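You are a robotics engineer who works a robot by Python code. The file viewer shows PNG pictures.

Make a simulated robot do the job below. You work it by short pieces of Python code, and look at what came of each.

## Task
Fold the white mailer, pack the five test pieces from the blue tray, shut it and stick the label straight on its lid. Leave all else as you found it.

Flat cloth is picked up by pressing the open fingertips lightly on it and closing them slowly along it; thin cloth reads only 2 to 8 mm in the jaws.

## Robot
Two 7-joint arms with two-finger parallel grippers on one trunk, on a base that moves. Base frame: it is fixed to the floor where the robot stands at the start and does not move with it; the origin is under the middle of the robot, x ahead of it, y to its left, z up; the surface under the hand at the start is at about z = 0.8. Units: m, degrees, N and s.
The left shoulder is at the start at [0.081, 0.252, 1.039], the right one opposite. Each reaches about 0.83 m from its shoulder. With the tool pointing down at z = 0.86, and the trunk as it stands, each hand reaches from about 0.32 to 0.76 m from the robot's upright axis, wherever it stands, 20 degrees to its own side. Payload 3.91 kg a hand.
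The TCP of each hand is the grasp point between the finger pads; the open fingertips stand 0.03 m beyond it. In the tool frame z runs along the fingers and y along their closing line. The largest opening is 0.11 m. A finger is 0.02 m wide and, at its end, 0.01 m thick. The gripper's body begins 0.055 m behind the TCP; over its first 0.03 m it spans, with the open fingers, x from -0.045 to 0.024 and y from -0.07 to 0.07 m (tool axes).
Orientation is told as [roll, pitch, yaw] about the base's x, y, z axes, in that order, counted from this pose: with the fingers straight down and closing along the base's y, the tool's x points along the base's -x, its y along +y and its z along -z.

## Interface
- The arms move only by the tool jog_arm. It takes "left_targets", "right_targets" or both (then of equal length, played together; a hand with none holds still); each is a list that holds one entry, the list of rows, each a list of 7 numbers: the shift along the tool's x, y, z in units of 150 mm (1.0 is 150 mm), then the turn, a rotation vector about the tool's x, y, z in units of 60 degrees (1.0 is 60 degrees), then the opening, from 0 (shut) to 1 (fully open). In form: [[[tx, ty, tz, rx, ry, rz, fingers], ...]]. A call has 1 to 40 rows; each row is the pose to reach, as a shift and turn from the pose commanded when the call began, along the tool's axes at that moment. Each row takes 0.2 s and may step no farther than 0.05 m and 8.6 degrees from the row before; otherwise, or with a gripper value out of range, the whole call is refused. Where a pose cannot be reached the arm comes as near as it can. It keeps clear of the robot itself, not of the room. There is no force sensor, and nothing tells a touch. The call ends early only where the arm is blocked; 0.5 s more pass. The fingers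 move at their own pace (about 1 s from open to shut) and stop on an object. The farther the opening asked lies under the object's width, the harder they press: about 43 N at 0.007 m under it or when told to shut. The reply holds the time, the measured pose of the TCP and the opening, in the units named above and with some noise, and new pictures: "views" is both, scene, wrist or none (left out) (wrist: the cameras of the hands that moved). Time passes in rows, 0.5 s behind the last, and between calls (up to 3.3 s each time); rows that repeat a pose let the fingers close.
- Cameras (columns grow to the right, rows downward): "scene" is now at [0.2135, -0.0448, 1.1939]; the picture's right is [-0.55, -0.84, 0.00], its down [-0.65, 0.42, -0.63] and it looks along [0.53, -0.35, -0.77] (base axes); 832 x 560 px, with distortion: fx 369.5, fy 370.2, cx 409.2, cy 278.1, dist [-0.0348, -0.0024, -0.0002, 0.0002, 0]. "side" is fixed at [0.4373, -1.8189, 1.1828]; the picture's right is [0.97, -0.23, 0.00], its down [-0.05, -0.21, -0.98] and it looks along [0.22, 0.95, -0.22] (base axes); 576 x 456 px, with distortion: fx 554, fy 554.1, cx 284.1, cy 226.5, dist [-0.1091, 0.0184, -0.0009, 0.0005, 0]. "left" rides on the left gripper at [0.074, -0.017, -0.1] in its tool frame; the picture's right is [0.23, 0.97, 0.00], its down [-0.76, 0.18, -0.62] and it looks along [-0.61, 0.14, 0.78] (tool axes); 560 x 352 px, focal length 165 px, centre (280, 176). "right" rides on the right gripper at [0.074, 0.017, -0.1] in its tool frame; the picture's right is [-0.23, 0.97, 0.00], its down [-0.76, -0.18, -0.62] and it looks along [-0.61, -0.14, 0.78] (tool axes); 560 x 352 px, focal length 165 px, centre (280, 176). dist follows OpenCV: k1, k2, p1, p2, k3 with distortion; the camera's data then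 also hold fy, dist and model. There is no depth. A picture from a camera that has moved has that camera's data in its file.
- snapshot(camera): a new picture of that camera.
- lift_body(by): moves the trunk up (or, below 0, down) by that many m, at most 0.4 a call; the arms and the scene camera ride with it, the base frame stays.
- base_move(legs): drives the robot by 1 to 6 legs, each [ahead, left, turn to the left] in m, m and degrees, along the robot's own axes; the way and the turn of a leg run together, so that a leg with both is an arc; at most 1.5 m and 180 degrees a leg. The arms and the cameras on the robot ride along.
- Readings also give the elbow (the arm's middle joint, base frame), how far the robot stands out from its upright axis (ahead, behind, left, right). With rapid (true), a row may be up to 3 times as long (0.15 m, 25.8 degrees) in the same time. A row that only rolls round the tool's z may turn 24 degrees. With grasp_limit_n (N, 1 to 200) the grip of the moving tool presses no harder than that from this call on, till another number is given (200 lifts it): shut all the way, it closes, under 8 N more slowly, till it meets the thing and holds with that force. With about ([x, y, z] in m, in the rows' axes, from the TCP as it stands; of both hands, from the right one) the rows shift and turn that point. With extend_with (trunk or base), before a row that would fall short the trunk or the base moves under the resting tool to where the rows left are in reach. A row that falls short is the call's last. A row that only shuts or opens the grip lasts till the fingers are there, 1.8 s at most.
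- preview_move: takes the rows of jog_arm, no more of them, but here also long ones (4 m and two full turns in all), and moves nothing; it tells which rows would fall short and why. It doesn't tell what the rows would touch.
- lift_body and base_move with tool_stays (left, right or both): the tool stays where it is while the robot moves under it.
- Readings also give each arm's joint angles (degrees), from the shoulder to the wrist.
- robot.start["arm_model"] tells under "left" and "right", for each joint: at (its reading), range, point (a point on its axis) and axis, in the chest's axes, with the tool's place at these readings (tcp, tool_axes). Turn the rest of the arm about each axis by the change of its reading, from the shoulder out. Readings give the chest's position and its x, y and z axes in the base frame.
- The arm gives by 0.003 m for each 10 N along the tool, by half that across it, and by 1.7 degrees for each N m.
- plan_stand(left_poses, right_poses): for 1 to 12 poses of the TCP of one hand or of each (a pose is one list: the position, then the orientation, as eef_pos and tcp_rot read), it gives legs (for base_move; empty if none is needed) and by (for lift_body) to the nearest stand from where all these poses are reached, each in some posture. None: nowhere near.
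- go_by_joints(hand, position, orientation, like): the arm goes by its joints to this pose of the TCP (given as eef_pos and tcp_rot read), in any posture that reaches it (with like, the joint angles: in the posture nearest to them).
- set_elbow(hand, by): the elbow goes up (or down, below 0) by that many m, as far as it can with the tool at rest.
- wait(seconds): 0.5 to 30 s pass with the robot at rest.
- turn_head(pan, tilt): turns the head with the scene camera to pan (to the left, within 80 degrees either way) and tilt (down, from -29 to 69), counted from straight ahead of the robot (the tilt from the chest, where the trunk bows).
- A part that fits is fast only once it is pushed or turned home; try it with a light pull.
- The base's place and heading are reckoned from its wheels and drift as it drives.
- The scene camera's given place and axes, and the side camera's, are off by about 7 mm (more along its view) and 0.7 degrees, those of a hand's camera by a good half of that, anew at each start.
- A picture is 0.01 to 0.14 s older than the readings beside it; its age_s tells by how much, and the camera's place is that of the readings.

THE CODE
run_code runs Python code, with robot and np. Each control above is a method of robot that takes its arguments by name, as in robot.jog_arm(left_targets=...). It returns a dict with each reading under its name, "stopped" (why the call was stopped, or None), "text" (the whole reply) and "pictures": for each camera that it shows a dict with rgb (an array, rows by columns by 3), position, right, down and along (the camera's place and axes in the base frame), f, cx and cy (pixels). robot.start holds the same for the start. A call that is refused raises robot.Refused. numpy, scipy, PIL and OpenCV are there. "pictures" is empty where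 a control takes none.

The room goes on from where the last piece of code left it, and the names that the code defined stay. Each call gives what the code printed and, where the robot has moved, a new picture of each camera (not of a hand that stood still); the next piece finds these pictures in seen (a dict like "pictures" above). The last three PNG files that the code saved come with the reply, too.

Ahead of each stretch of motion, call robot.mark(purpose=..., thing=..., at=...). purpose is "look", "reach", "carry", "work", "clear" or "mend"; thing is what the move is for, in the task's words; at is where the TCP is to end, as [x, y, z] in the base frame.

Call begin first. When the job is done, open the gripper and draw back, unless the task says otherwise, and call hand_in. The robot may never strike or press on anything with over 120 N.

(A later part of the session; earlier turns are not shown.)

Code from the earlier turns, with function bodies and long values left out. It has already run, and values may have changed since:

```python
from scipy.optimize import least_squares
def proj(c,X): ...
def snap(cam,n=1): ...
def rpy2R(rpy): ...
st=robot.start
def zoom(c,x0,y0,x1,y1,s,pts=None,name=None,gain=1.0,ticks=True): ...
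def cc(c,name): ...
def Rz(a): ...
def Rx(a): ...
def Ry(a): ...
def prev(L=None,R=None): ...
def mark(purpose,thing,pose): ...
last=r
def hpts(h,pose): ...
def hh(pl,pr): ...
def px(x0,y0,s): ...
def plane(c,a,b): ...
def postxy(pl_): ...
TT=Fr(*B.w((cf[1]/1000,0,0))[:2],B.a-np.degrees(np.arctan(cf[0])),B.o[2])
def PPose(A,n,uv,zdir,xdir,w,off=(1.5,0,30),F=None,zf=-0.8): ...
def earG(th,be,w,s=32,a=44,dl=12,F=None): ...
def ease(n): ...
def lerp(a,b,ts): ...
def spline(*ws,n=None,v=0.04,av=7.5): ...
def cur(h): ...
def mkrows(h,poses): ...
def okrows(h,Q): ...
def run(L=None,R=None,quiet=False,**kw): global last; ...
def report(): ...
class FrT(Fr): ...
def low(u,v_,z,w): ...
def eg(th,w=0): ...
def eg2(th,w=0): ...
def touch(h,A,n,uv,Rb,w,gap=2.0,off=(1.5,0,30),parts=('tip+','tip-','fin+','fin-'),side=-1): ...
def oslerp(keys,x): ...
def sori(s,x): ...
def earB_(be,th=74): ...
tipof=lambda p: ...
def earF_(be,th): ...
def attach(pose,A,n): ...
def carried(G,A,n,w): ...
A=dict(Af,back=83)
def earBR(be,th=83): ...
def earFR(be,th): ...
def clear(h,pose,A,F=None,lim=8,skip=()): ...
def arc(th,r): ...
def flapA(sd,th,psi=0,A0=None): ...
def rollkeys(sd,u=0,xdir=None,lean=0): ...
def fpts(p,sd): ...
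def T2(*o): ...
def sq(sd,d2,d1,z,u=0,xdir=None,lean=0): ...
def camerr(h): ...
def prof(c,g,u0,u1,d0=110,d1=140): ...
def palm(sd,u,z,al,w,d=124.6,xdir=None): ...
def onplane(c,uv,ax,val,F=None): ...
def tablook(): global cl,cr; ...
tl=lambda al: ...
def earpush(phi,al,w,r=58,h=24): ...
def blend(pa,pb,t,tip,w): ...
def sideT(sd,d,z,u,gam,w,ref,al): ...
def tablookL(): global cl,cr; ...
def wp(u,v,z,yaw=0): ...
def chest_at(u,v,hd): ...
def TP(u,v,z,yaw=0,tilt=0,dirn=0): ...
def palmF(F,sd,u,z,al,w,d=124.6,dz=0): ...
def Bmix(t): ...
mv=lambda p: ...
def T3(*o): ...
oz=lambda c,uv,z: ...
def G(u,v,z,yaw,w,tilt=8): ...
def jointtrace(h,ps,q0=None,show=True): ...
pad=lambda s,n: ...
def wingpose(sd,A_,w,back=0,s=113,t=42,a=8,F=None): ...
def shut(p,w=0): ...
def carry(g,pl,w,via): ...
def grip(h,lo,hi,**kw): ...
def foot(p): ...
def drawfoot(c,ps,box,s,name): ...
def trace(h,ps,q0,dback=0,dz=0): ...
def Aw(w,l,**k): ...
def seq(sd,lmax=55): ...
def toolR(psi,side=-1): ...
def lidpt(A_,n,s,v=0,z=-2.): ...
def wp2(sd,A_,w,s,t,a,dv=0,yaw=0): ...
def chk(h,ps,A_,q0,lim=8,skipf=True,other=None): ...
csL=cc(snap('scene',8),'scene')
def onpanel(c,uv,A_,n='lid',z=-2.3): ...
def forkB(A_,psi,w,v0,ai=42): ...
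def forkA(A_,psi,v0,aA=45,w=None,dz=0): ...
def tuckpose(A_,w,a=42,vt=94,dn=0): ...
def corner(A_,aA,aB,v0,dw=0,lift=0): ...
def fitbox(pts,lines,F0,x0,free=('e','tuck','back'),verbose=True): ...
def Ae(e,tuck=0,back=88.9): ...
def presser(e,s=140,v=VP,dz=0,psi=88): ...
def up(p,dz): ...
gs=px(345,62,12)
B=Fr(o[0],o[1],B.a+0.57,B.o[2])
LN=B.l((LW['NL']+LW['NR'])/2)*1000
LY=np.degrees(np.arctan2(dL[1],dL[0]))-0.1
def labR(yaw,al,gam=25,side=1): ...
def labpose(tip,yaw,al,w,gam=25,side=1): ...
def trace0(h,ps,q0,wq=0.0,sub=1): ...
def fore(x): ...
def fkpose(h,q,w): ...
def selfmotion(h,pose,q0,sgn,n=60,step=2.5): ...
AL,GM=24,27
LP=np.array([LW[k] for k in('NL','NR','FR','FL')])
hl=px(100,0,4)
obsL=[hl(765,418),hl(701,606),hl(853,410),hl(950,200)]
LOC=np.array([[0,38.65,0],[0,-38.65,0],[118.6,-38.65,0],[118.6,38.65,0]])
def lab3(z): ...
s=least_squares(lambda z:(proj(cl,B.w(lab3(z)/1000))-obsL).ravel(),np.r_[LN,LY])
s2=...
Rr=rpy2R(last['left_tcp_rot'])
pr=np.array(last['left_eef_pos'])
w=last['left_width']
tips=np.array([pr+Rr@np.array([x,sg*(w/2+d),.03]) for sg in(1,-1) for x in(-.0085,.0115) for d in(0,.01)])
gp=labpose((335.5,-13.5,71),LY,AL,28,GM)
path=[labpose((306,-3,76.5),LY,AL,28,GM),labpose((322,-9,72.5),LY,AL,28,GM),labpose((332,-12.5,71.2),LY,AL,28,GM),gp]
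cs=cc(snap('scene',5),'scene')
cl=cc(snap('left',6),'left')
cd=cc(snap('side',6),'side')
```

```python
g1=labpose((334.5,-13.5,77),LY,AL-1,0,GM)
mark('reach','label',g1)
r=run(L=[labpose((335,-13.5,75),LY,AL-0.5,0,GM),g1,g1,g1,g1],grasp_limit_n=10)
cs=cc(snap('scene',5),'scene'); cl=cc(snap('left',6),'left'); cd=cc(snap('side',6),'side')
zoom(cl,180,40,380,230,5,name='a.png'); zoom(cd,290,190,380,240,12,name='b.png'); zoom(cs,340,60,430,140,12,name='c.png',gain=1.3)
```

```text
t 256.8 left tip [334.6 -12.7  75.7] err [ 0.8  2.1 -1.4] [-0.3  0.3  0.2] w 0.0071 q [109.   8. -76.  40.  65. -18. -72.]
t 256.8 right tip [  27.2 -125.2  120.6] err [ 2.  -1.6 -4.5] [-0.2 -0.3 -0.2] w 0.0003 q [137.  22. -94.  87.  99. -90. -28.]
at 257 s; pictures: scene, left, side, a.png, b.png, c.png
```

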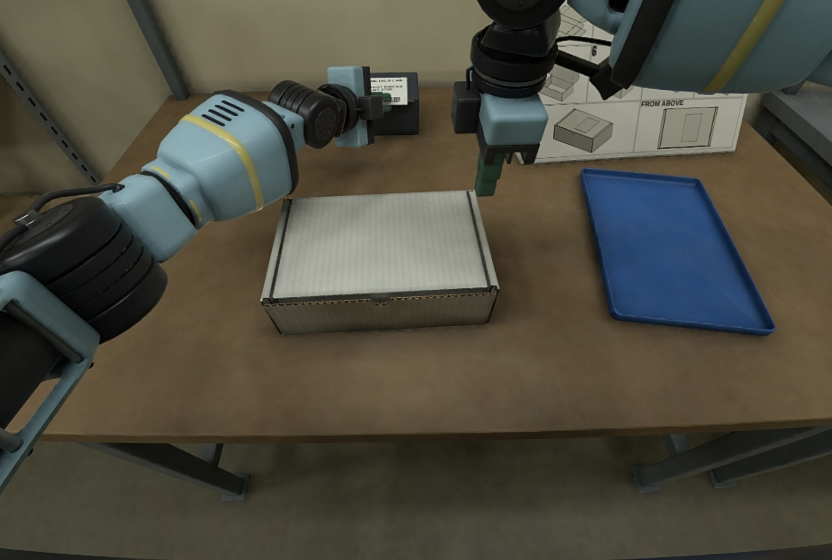

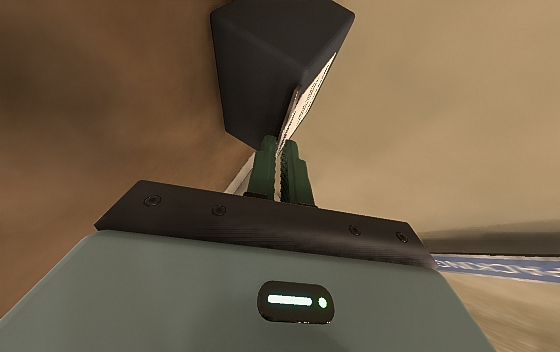

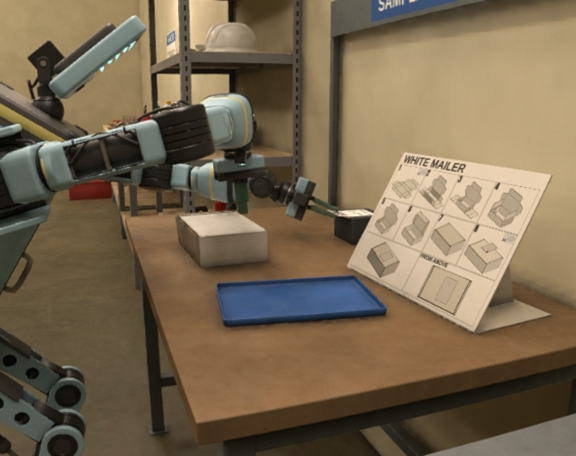

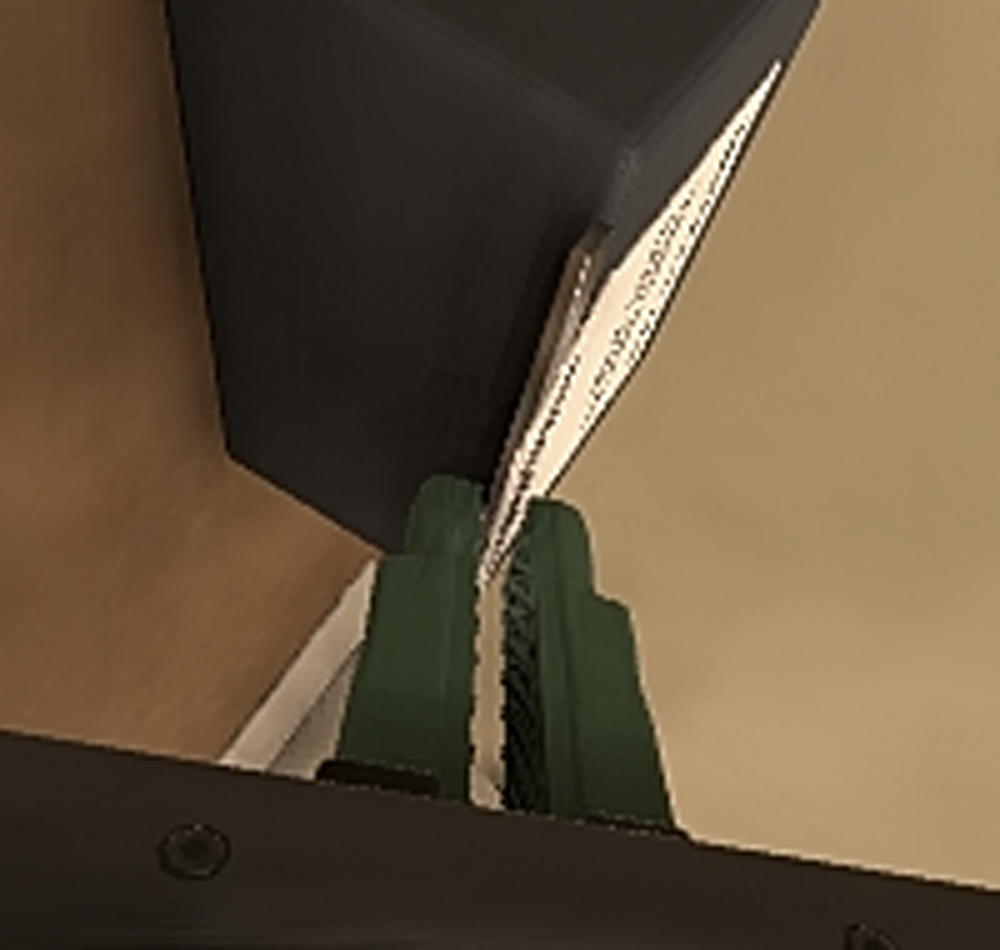

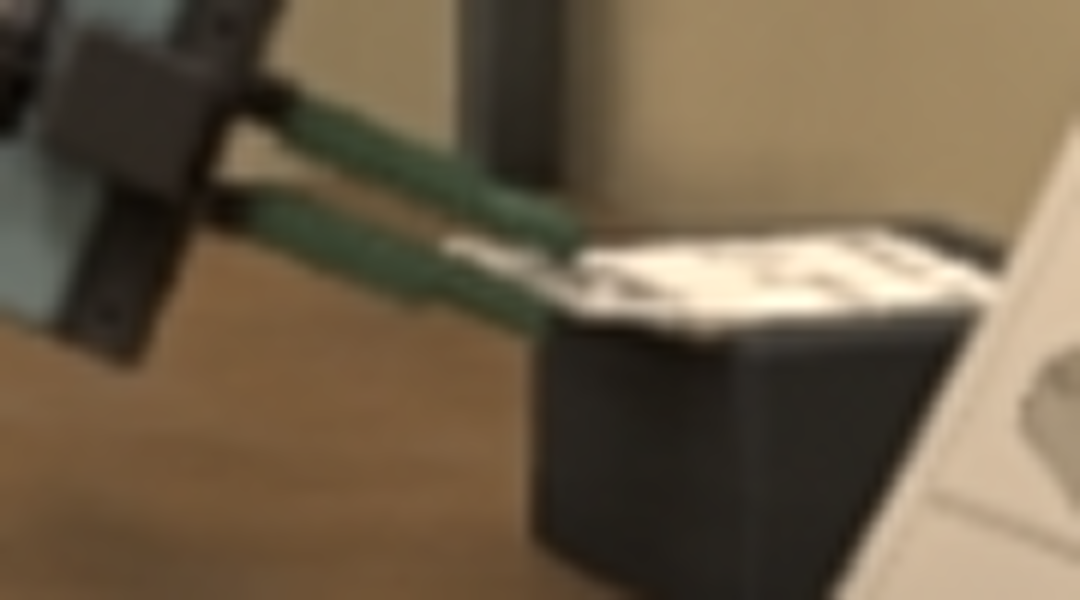

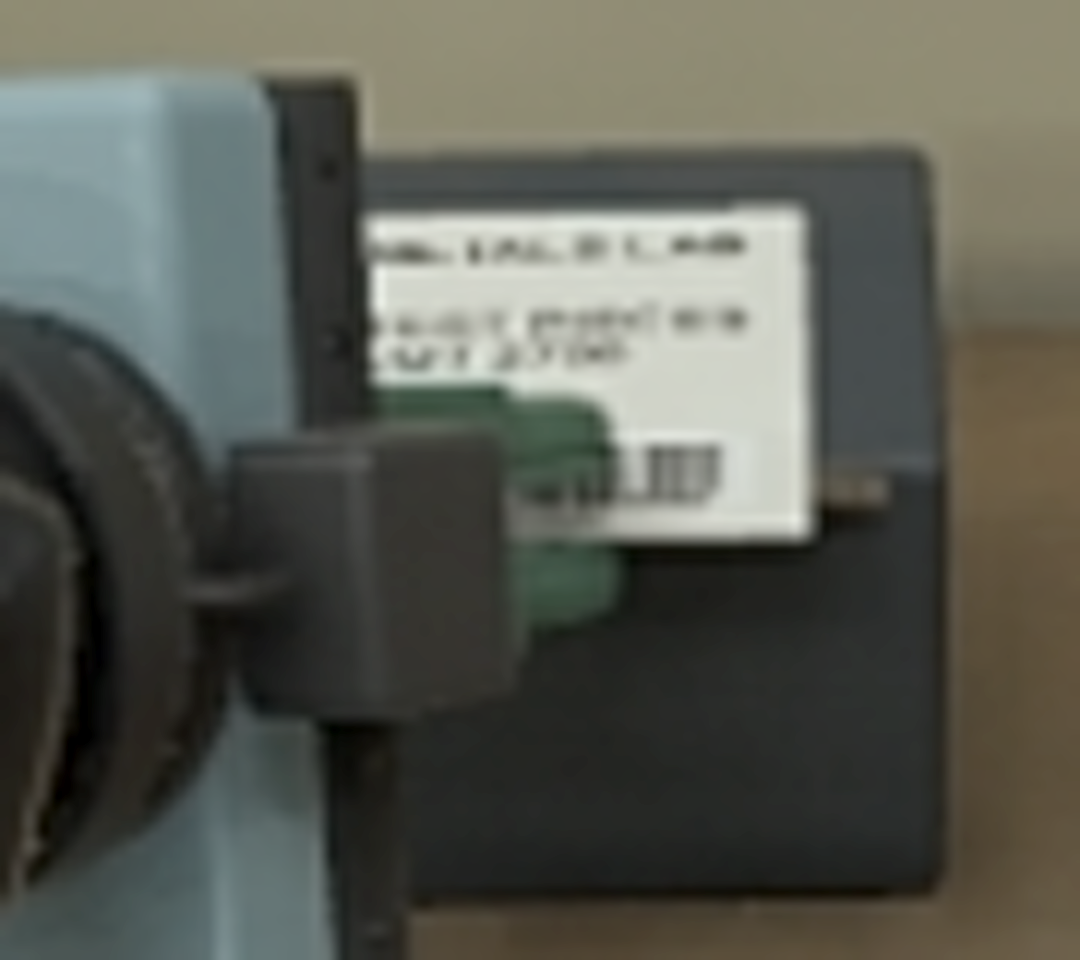

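```python
r=run(L=[g1,g1],quiet=True); print(r['left_width'])
if r['left_width']<0.003:
    peel=[labpose((334.5+104-np.sqrt(104**2-(dz+5)**2),-13.5-0.04*dz*dz/208,77+dz),LY,23,0,GM) for dz in (5,12,20,28,36,43)]
    print(prev(L=peel))
    mark('work','label',peel[-1])
    r=run(L=peel)
cs=cc(snap('scene',5),'scene'); cl=cc(snap('left',6),'left'); cd=cc(snap('side',6),'side')
zoom(cl,180,0,380,200,5,name='a.png'); zoom(cd,290,170,390,240,11,name='b.png'); zoom(cs,330,40,440,140,10,name='c.png',gain=1.3)
```

```text
0.0007
every row is in reach
t 259.0 left tip [346.2 -14.3 119.7] err [ 0.7  0.8 -0.5] [-0.3  0.4  0.3] w 0.0003 q [113.   6. -73.  36.  73. -22. -80.]
t 259.0 right tip [  27.8 -125.6  121. ] err [ 2.6 -2.  -4.1] [-0.1 -0.5 -0.2] w 0.0003 q [137.  22. -94.  87.  99. -90. -28.]
at 259 s; pictures: scene, left, side, a.png, b.png, c.png
```

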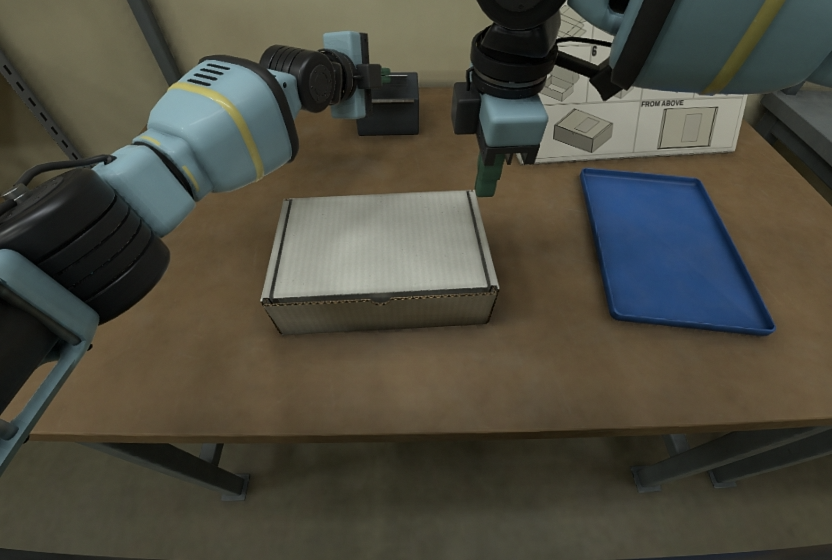

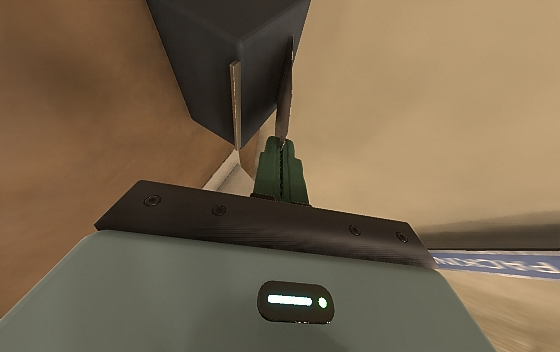

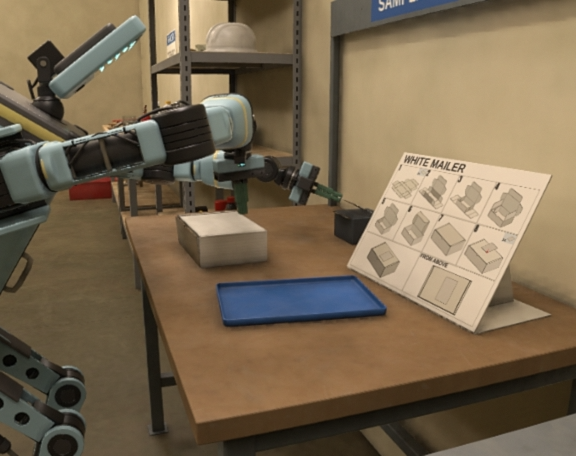

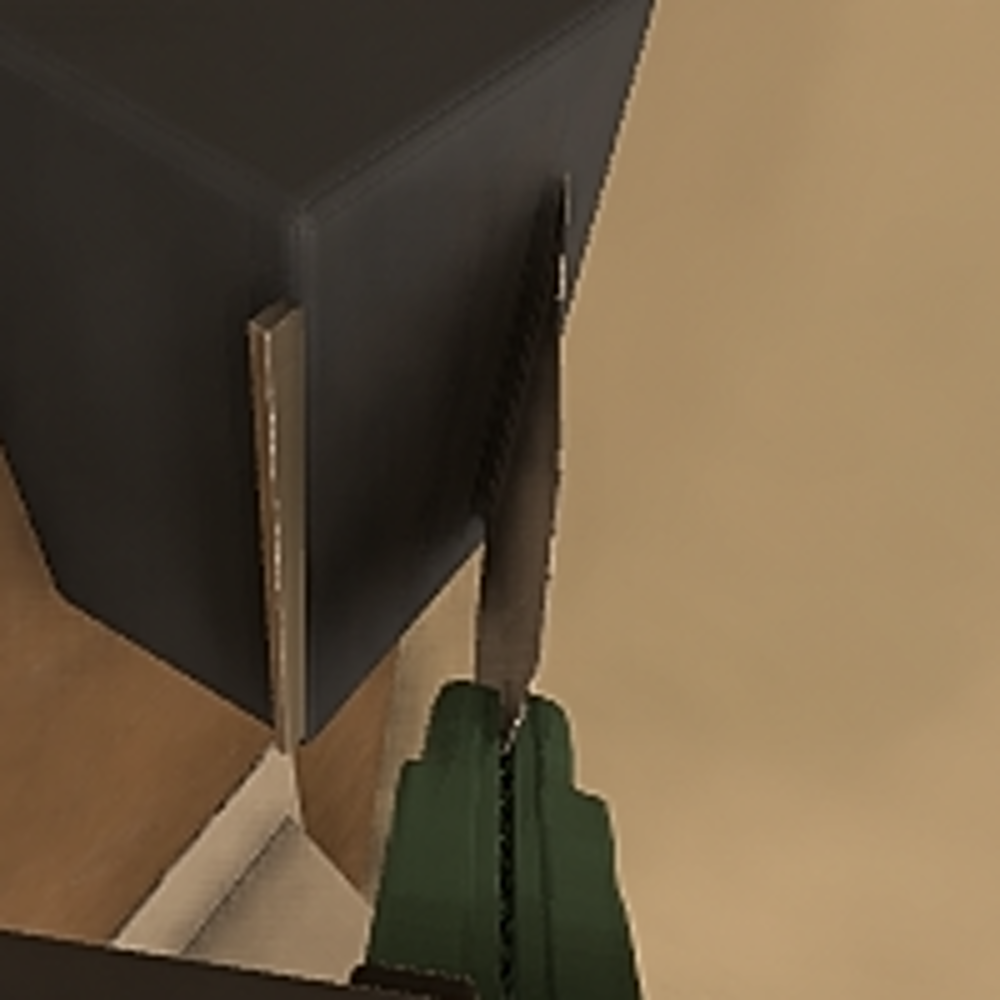

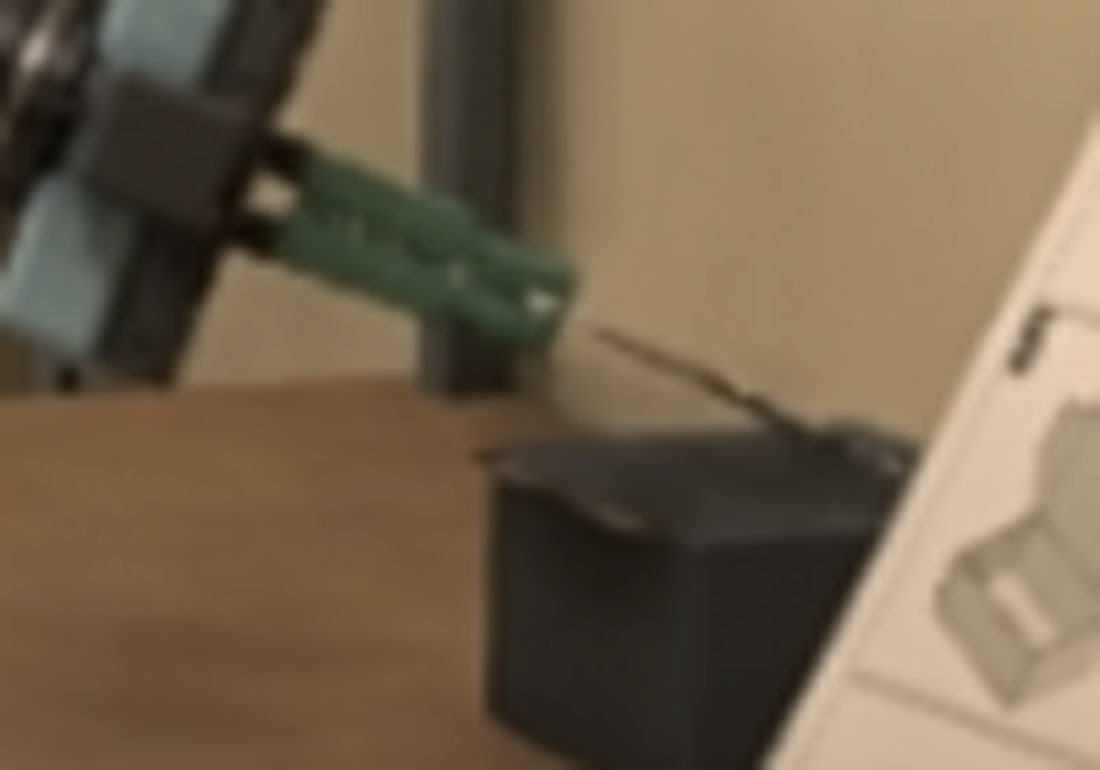

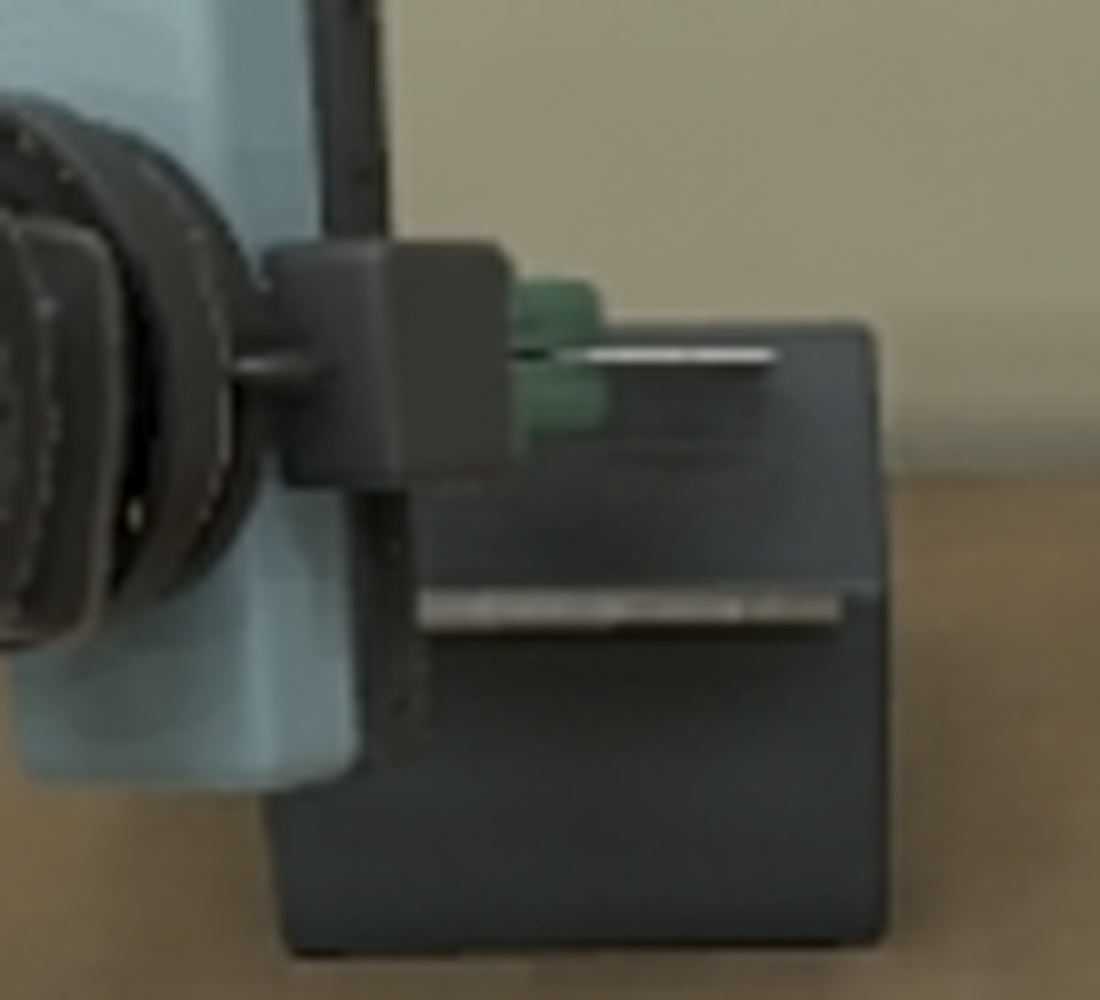

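```python
l0=cur('left')
c1=labpose((346,-14,138),LY,20,0,GM); c2_=labpose((322,-13,160),-1.5,14,0,GM); c3=labpose((240,-14,165),0,9,0,GM)
path=spline(l0,c1,c2_,c3,v=0.025)
o=trace0('left',path,last['left_joint angles']); print([fore(x)[0] for x in o],[clear('left',p,A,lim=18) for p in path],prev(L=path))
mark('carry','label',labpose((-44,-19.4,90),0,7,0,GM))
r=run(L=path)
cs=cc(snap('scene',5),'scene'); cl=cc(snap('left',6),'left'); cd=cc(snap('side',6),'side'); cr=cc(snap('right',4),'right')
zoom(cl,180,0,380,200,5,name='a.png'); zoom(cd,260,150,390,250,9,name='b.png'); zoom(cs,310,20,450,140,8,name='c.png',gain=1.1)
```

```text
[66.0, 65.0, 54.0, 48.0, 44.0, 39.0] [{}, {}, {}, {}, {}, {}] every row is in reach
t 260.7 left tip [239.7 -11.9 165.3] err [0.3 3.4 0.3] [-0.5  0.4  0.2] w 0.0003 q [ 99.  23. -63.  86.  11. -38. -32.]
t 260.7 right tip [  27.8 -125.2  121. ] err [ 2.5 -1.7 -4.1] [-0.  -0.5 -0.2] w 0.0003 q [137.  22. -94.  87.  99. -90. -28.]
at 261 s; pictures: scene, left, side, a.png, b.png, c.png
```

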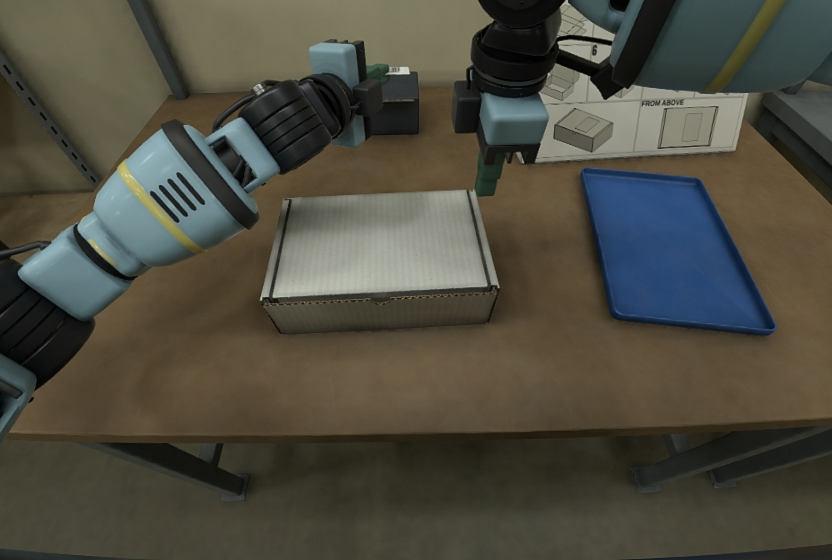

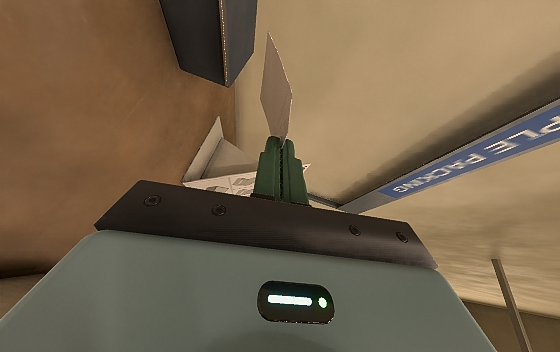

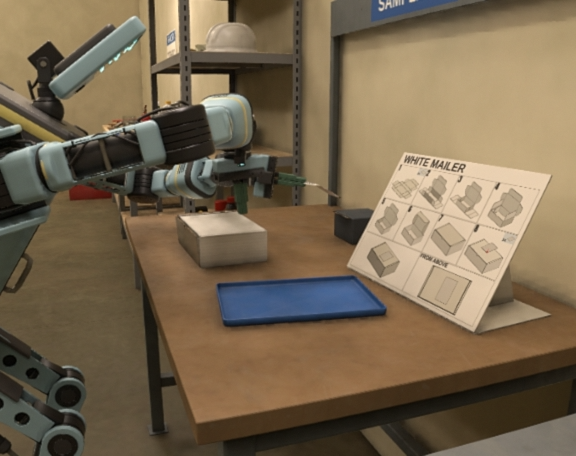

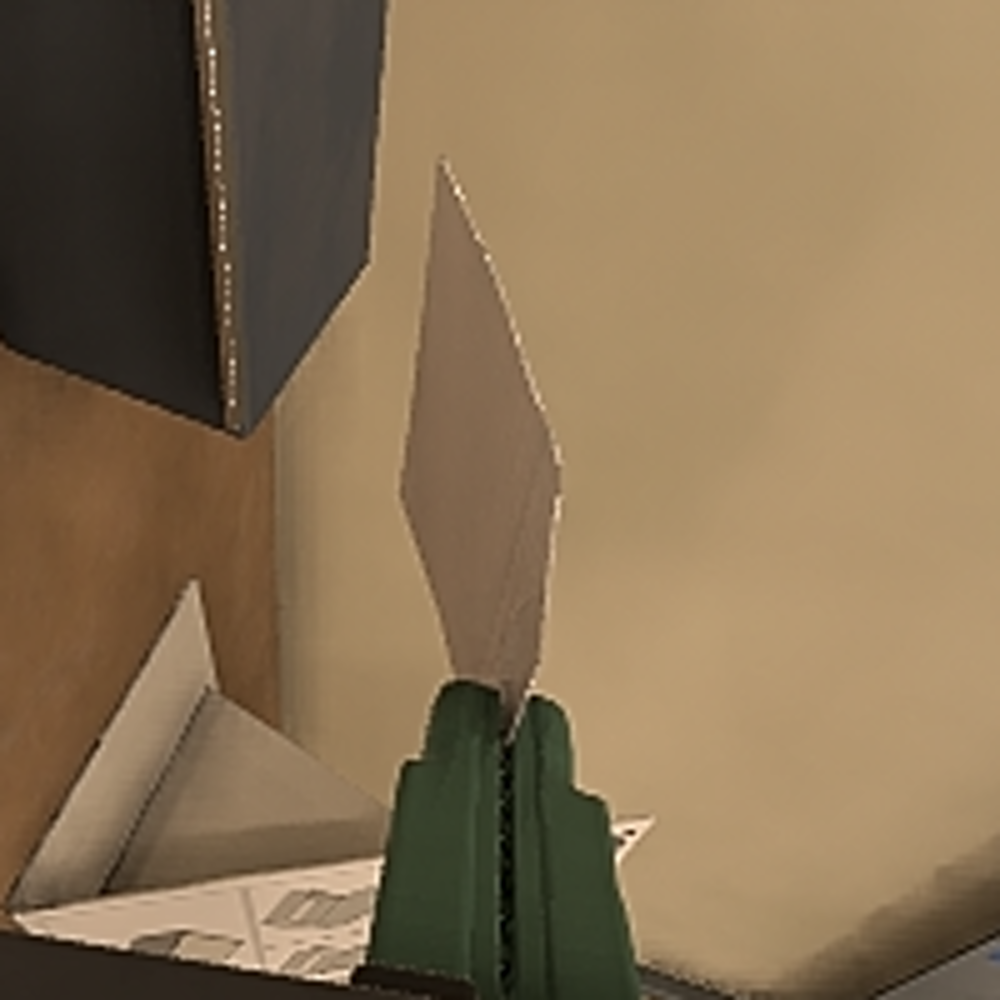

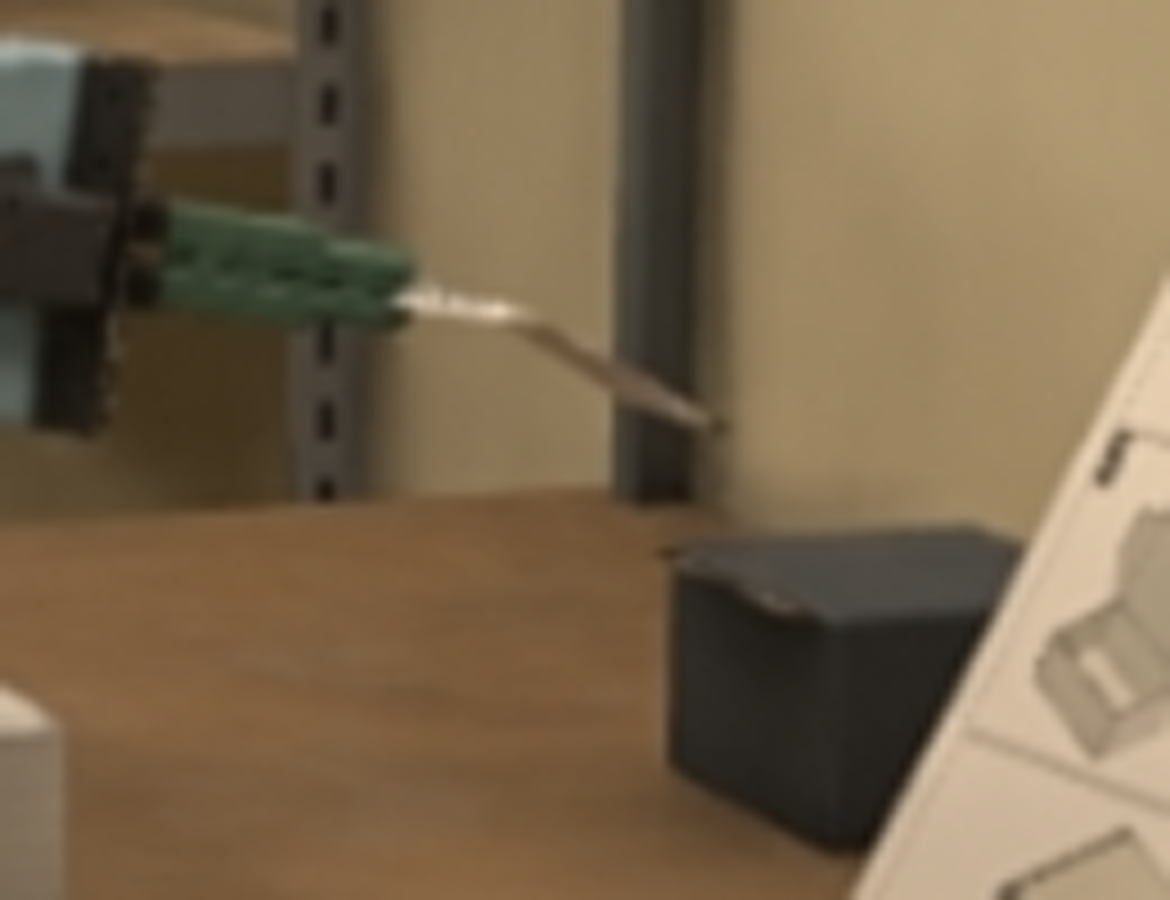

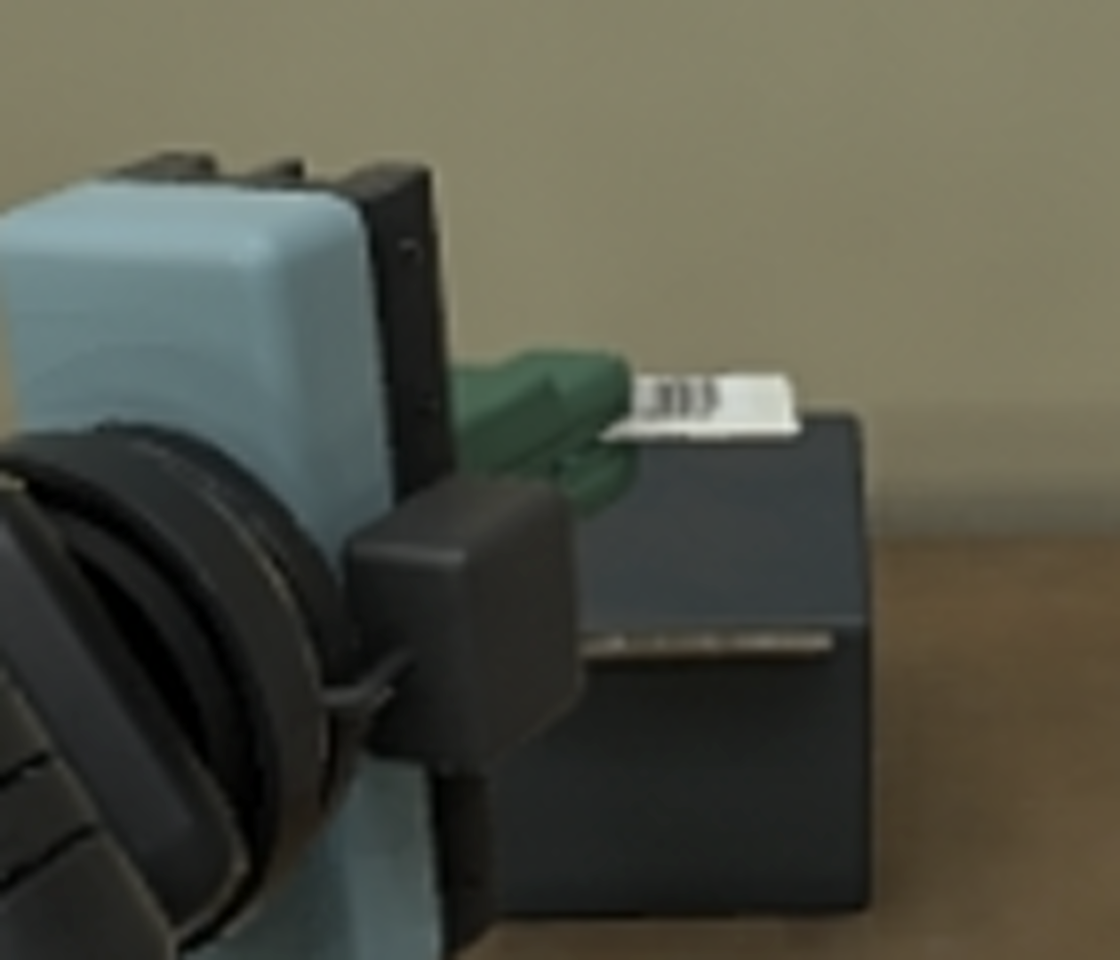

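```python
ha=px(180,0,5); hb=px(260,150,9); hc=px(310,20,8)
Rr=rpy2R(last['left_tcp_rot']); tipw=np.array(last['left_eef_pos'])+Rr@np.array([.0015,0,.03]); tB=B.l(tipw)*1000; print('tip',tB.round(1))
print('FR',T3((cl,ha(402,493)),(cd,hb(724,431))), 'NR',oz(cs,hc(802,434),tB[2]+2.4))
for n,q,v in [('FL',(441,155),38.65),('FR',(402,493),-38.65),('kinkL',(560,465),38.65),('NL',(540,665),38.65)]:
    print(n,[(onplane(cl,ha(*q),1,tB[1]+v+d)-tB).round(1) for d in(0,3)])
print('side FR',(onplane(cd,hb(724,431),1,tB[1]-38.65)-tB).round(1),'kink',(onplane(cd,hb(520,315),1,tB[1]-38.65)-tB).round(1))
l0=cur('left')
hovL=labpose((-36,-21,134),0,8,0,GM)
path=spline(l0,labpose((60,-19,160),0,8,0,GM),labpose((-22,-21,149),0,8,0,GM),hovL,v=0.036)
plc=labpose((-44,-21,91),0,6,0,GM)
o=trace0('left',path+[plc],last['left_joint angles'])
for p,x in zip(path+[plc],o): print(tipof(p).round(),x[0].round(),round(x[1],3),fore(x),clear('left',p,A,lim=16,skip=('wL','wR','eBL','eFL','iL','base','sL','tuck')),hh(p,cur('right')))
print(prev(L=path+[plc]))
```

```text
tip [240.3 -10.5 165.2]
FR (array([325. , -46. , 124.8]), array([0.3, 0.3])) NR [223.8 -49.9 167.6]
FL [array([ 81.6,  38.6, -40. ]), array([ 75.4,  41.6, -38.6])]
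FR [array([ 88.3, -38.6, -40.9]), array([ 84.9, -35.6, -40.2])]
kinkL [array([19.1, 38.6, -2.8]), array([15.2, 41.6, -2.7])]
NL [array([-16.5,  38.6,   3.3]), array([-19.1,  41.6,   3.2])]
side FR [ 82.9 -38.6 -40.1] kink [ 15.4 -38.6  -1.6]
[204. -16. 165.] [ 96.  25. -62.  95.   8. -43. -30.] 0.0 (37.0, 62.0, array([-147.,  338.,  119.]), array([ 10.,  83., 195.])) {} 84.0
[168. -17. 164.] [ 94.  27. -62. 103.   5. -49. -29.] 0.0 (34.0, 51.0, array([-157.,  349.,  108.]), array([-25.,  82., 193.])) {} 68.2
[133. -18. 163.] [ 91.  28. -62. 111.   3. -54. -27.] 0.0 (30.0, 41.0, array([-165.,  357.,   98.]), array([-61.,  81., 192.])) {} 63.8
[ 97. -19. 162.] [ 89.  29. -62. 118.   0. -59. -26.] 0.0 (31.0, 31.0, array([-173.,  362.,   89.]), array([-97.,  81., 190.])) {} 62.7
[ 62. -20. 160.] [ 87.  30. -63. 125.  -2. -65. -26.] 0.0 (40.0, 22.0, array([-180.,  365.,   80.]), array([-132.,   80.,  188.])) {} 67.1
[ 27. -21. 158.] [ 85.  30. -64. 131.  -5. -70. -25.] 0.0 (54.0, 12.0, array([-186.,  365.,   70.]), array([-167.,   79.,  185.])) {} 71.0
[ -8. -22. 153.] [ 83.  29. -66. 137.  -9. -76. -25.] 0.0 (70.0, 0.0, array([-193.,  361.,   59.]), array([-203.,   78.,  180.])) {} 72.3
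[-37. -22. 134.] [ 79.  29. -69. 140. -15. -78. -24.] 0.0 (84.0, -17.0, array([-207.,  361.,   42.]), array([-231.,   78.,  161.])) {} 91.3
[-45. -22.  91.] [ 73.  31. -74. 138. -26. -72. -21.] 0.0 (90.0, None, array([-234.,  373.,   21.]), array([-240.,   78.,  112.])) {'front/fin-': 7.2, 'lid/tip-': 7.9, 'lid/fin-': 6.9} 108.0
every row is in reach
at 261 s; pictures: scene, side
```

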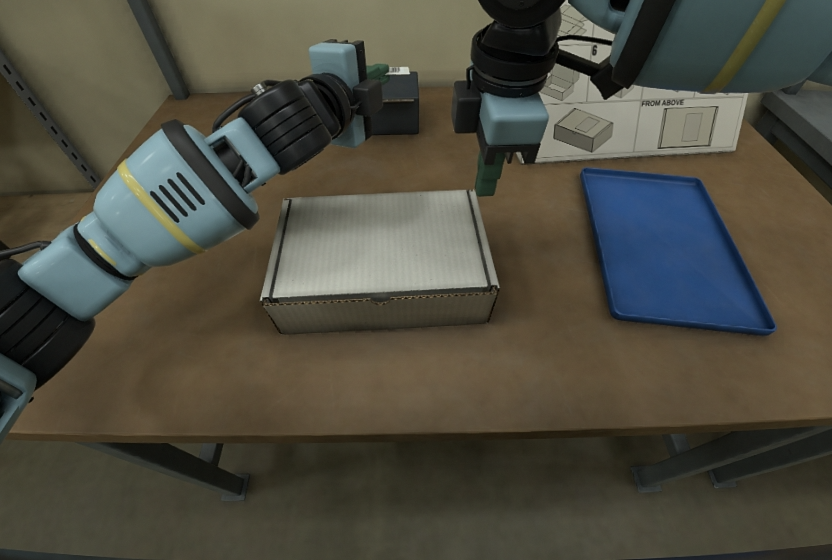

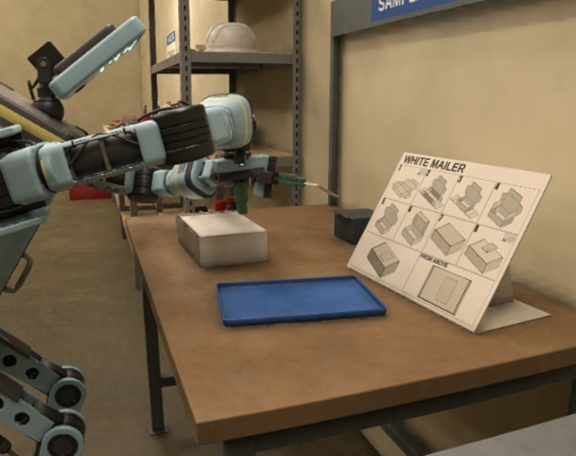

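```python
print('table edge',[(B.l(TT.w(np.array([0,y,0])))*1000).round() for y in (-0.6,-0.3,0,0.3)],(B.l(last['left_elbow'])*1000).round())
N_=selfmotion('left',cur('left'),last['left_joint angles'],1,n=40,step=4)
for x in N_[3::4]:
    o=trace0('left',path+[plc],x[0])
    print(x[0].round(),fore(x)[2],'->',o[-2][0].round(),fore(o[-2])[1:3],o[-1][0].round(),fore(o[-1])[2],round(max(y[1] for y in o),3),min(fore(y)[0] for y in o))
```

```text
table edge [array([-222., -397.,   -0.]), array([-209.,  -97.,   -0.]), array([-196.,  203.,   -0.]), array([-183.,  502.,   -0.])] [-137.  327.  132.]
[105.  25. -73.  86.   9. -36. -21.] [-132.  335.  161.] -> [ 89.  32. -78. 140. -14. -80. -15.] (26.0, array([-182.,  372.,   83.])) [ 83.  33. -83. 138. -26. -76. -12.] [-203.  379.   59.] 0.0 42.0
[112.  26. -82.  86.   7. -36. -11.] [-127.  340.  190.] -> [ 99.  33. -87. 140. -13. -82.  -6.] (70.0, array([-161.,  376.,  126.])) [ 93.  33. -93. 138. -25. -80.  -4.] [-176.  379.   98.] 0.0 52.0
[118.  27. -92.  86.   4. -35.  -0.] [-123.  342.  220.] -> [109.  32. -97. 140. -12. -84.   3.] (102.0, array([-145.,  374.,  169.])) [ 103.   32. -103.  138.  -23.  -84.    5.] [-154.  373.  139.] 0.0 63.0
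[ 125.   26. -101.   86.    1.  -35.   11.] [-121.  339.  250.] -> [ 118.   31. -106.  140.  -10.  -86.   12.] (115.0, array([-133.,  365.,  214.])) [ 113.   29. -112.  138.  -21.  -87.   13.] [-135.  359.  182.] 0.0 67.0
[ 131.   24. -111.   86.   -1.  -35.   22.] [-120.  331.  279.] -> [ 128.   28. -114.  140.   -8.  -88.   21.] (120.0, array([-125.,  350.,  259.])) [ 122.   26. -120.  138.  -19.  -91.   22.] [-122.  339.  225.] 0.0 67.0
[ 137.   22. -120.   86.   -4.  -35.   33.] [-121.  319.  308.] -> [ 136.   23. -122.  140.   -6.  -89.   30.] (121.0, array([-123.,  329.,  305.])) [ 130.   20. -128.  138.  -15.  -94.   32.] [-114.  312.  268.] 0.0 67.0
[ 142.   18. -129.   86.   -7.  -36.   44.] [-123.  302.  335.] -> [ 145.   18. -130.  140.   -3.  -90.   40.] (122.0, array([-127.,  300.,  348.])) [ 138.   14. -135.  138.  -12.  -96.   42.] [-113.  279.  309.] 0.0 67.0
[ 147.   14. -137.   86.   -9.  -37.   56.] [-127.  281.  359.] -> [ 152.   11. -136.  140.   -1.  -90.   51.] (124.0, array([-137.,  265.,  388.])) [ 144.    7. -141.  138.   -7.  -98.   52.] [-119.  239.  345.] 0.0 67.0
[ 151.    9. -146.   86.  -11.  -38.   67.] [-133.  255.  381.] -> [ 159.    4. -142.  140.    2.  -90.   61.] (125.0, array([-154.,  224.,  422.])) [ 150.   -1. -146.  138.   -3.  -99.   62.] [-133.  196.  376.] 0.0 67.0
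at 261 s; pictures: none, as the robot has not moved
```

```python
mark('carry','label',labpose((-41,-19.4,90),0,6,0,GM))
last=r=robot.set_elbow(hand='left',by=0.085); print(r['stopped'],(B.l(r['left_elbow'])*1000).round(),[l for l in r['text'].split('\n') if l.split(':')[0] not in st]); report()
hovL=labpose((-29.5,-21.5,130),0,8,0,GM)
path=spline(cur('left'),labpose((60,-20,160),0,8,0,GM),labpose((-17,-21.5,147),0,8,0,GM),hovL,v=0.036)
o=trace0('left',path+[plc],last['left_joint angles'])
ok=min(fore(x)[1] or 99 for x in o)>45 and min(fore(x)[0] for x in o)>25 and not any(clear('left',p,A,lim=12) for p in path)
print([fore(x)[:2] for x in o],ok,prev(L=path))
if ok:
    r=run(L=path); print((B.l(r['left_elbow'])*1000).round())
    cs=cc(snap('scene',6),'scene'); cl=cc(snap('left',6),'left'); cd=cc(snap('side',6),'side'); cr=cc(snap('right',6),'right')
    zoom(cs,250,150,510,345,6,name='a.png'); zoom(cd,160,170,290,280,9,name='b.png'); zoom(cl,130,0,380,200,5,name='c.png')
```

```text
None [-126.  343.  217.] []
t 262.1 left tip [239.9 -11.7 165.1] err [ 0.6  3.6 -0. ] [-0.4  0.3  0.2] w 0.0003 q [117.  27. -90.  86.   4. -35.  -1.]
t 262.1 right tip [  27.8 -125.4  120.6] err [ 2.7 -1.8 -4.4] [-0.2 -0.2 -0.2] w 0.0003 q [137.  22. -94.  87.  99. -90. -28.]
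[(65.0, 138.0), (63.0, 136.0), (62.0, 134.0), (61.0, 131.0), (65.0, 128.0), (72.0, 124.0), (81.0, 117.0), (81.0, 97.0), (75.0, 56.0)] True every row is in reach
t 264.2 left tip [-28.2 -22.6 132.1] err [2.  0.2 2.2] [-0.3  0.5  0.1] w 0.0003 q [107.  33. -95. 139. -12. -82.   2.]
t 264.2 right tip [  27.7 -125.4  121. ] err [ 2.6 -1.8 -4. ] [-0.2 -0.2 -0.2] w 0.0003 q [137.  22. -94.  87.  99. -90. -28.]
[-150.  375.  163.]
at 264 s; pictures: scene, left, side, a.png, b.png, c.png
```

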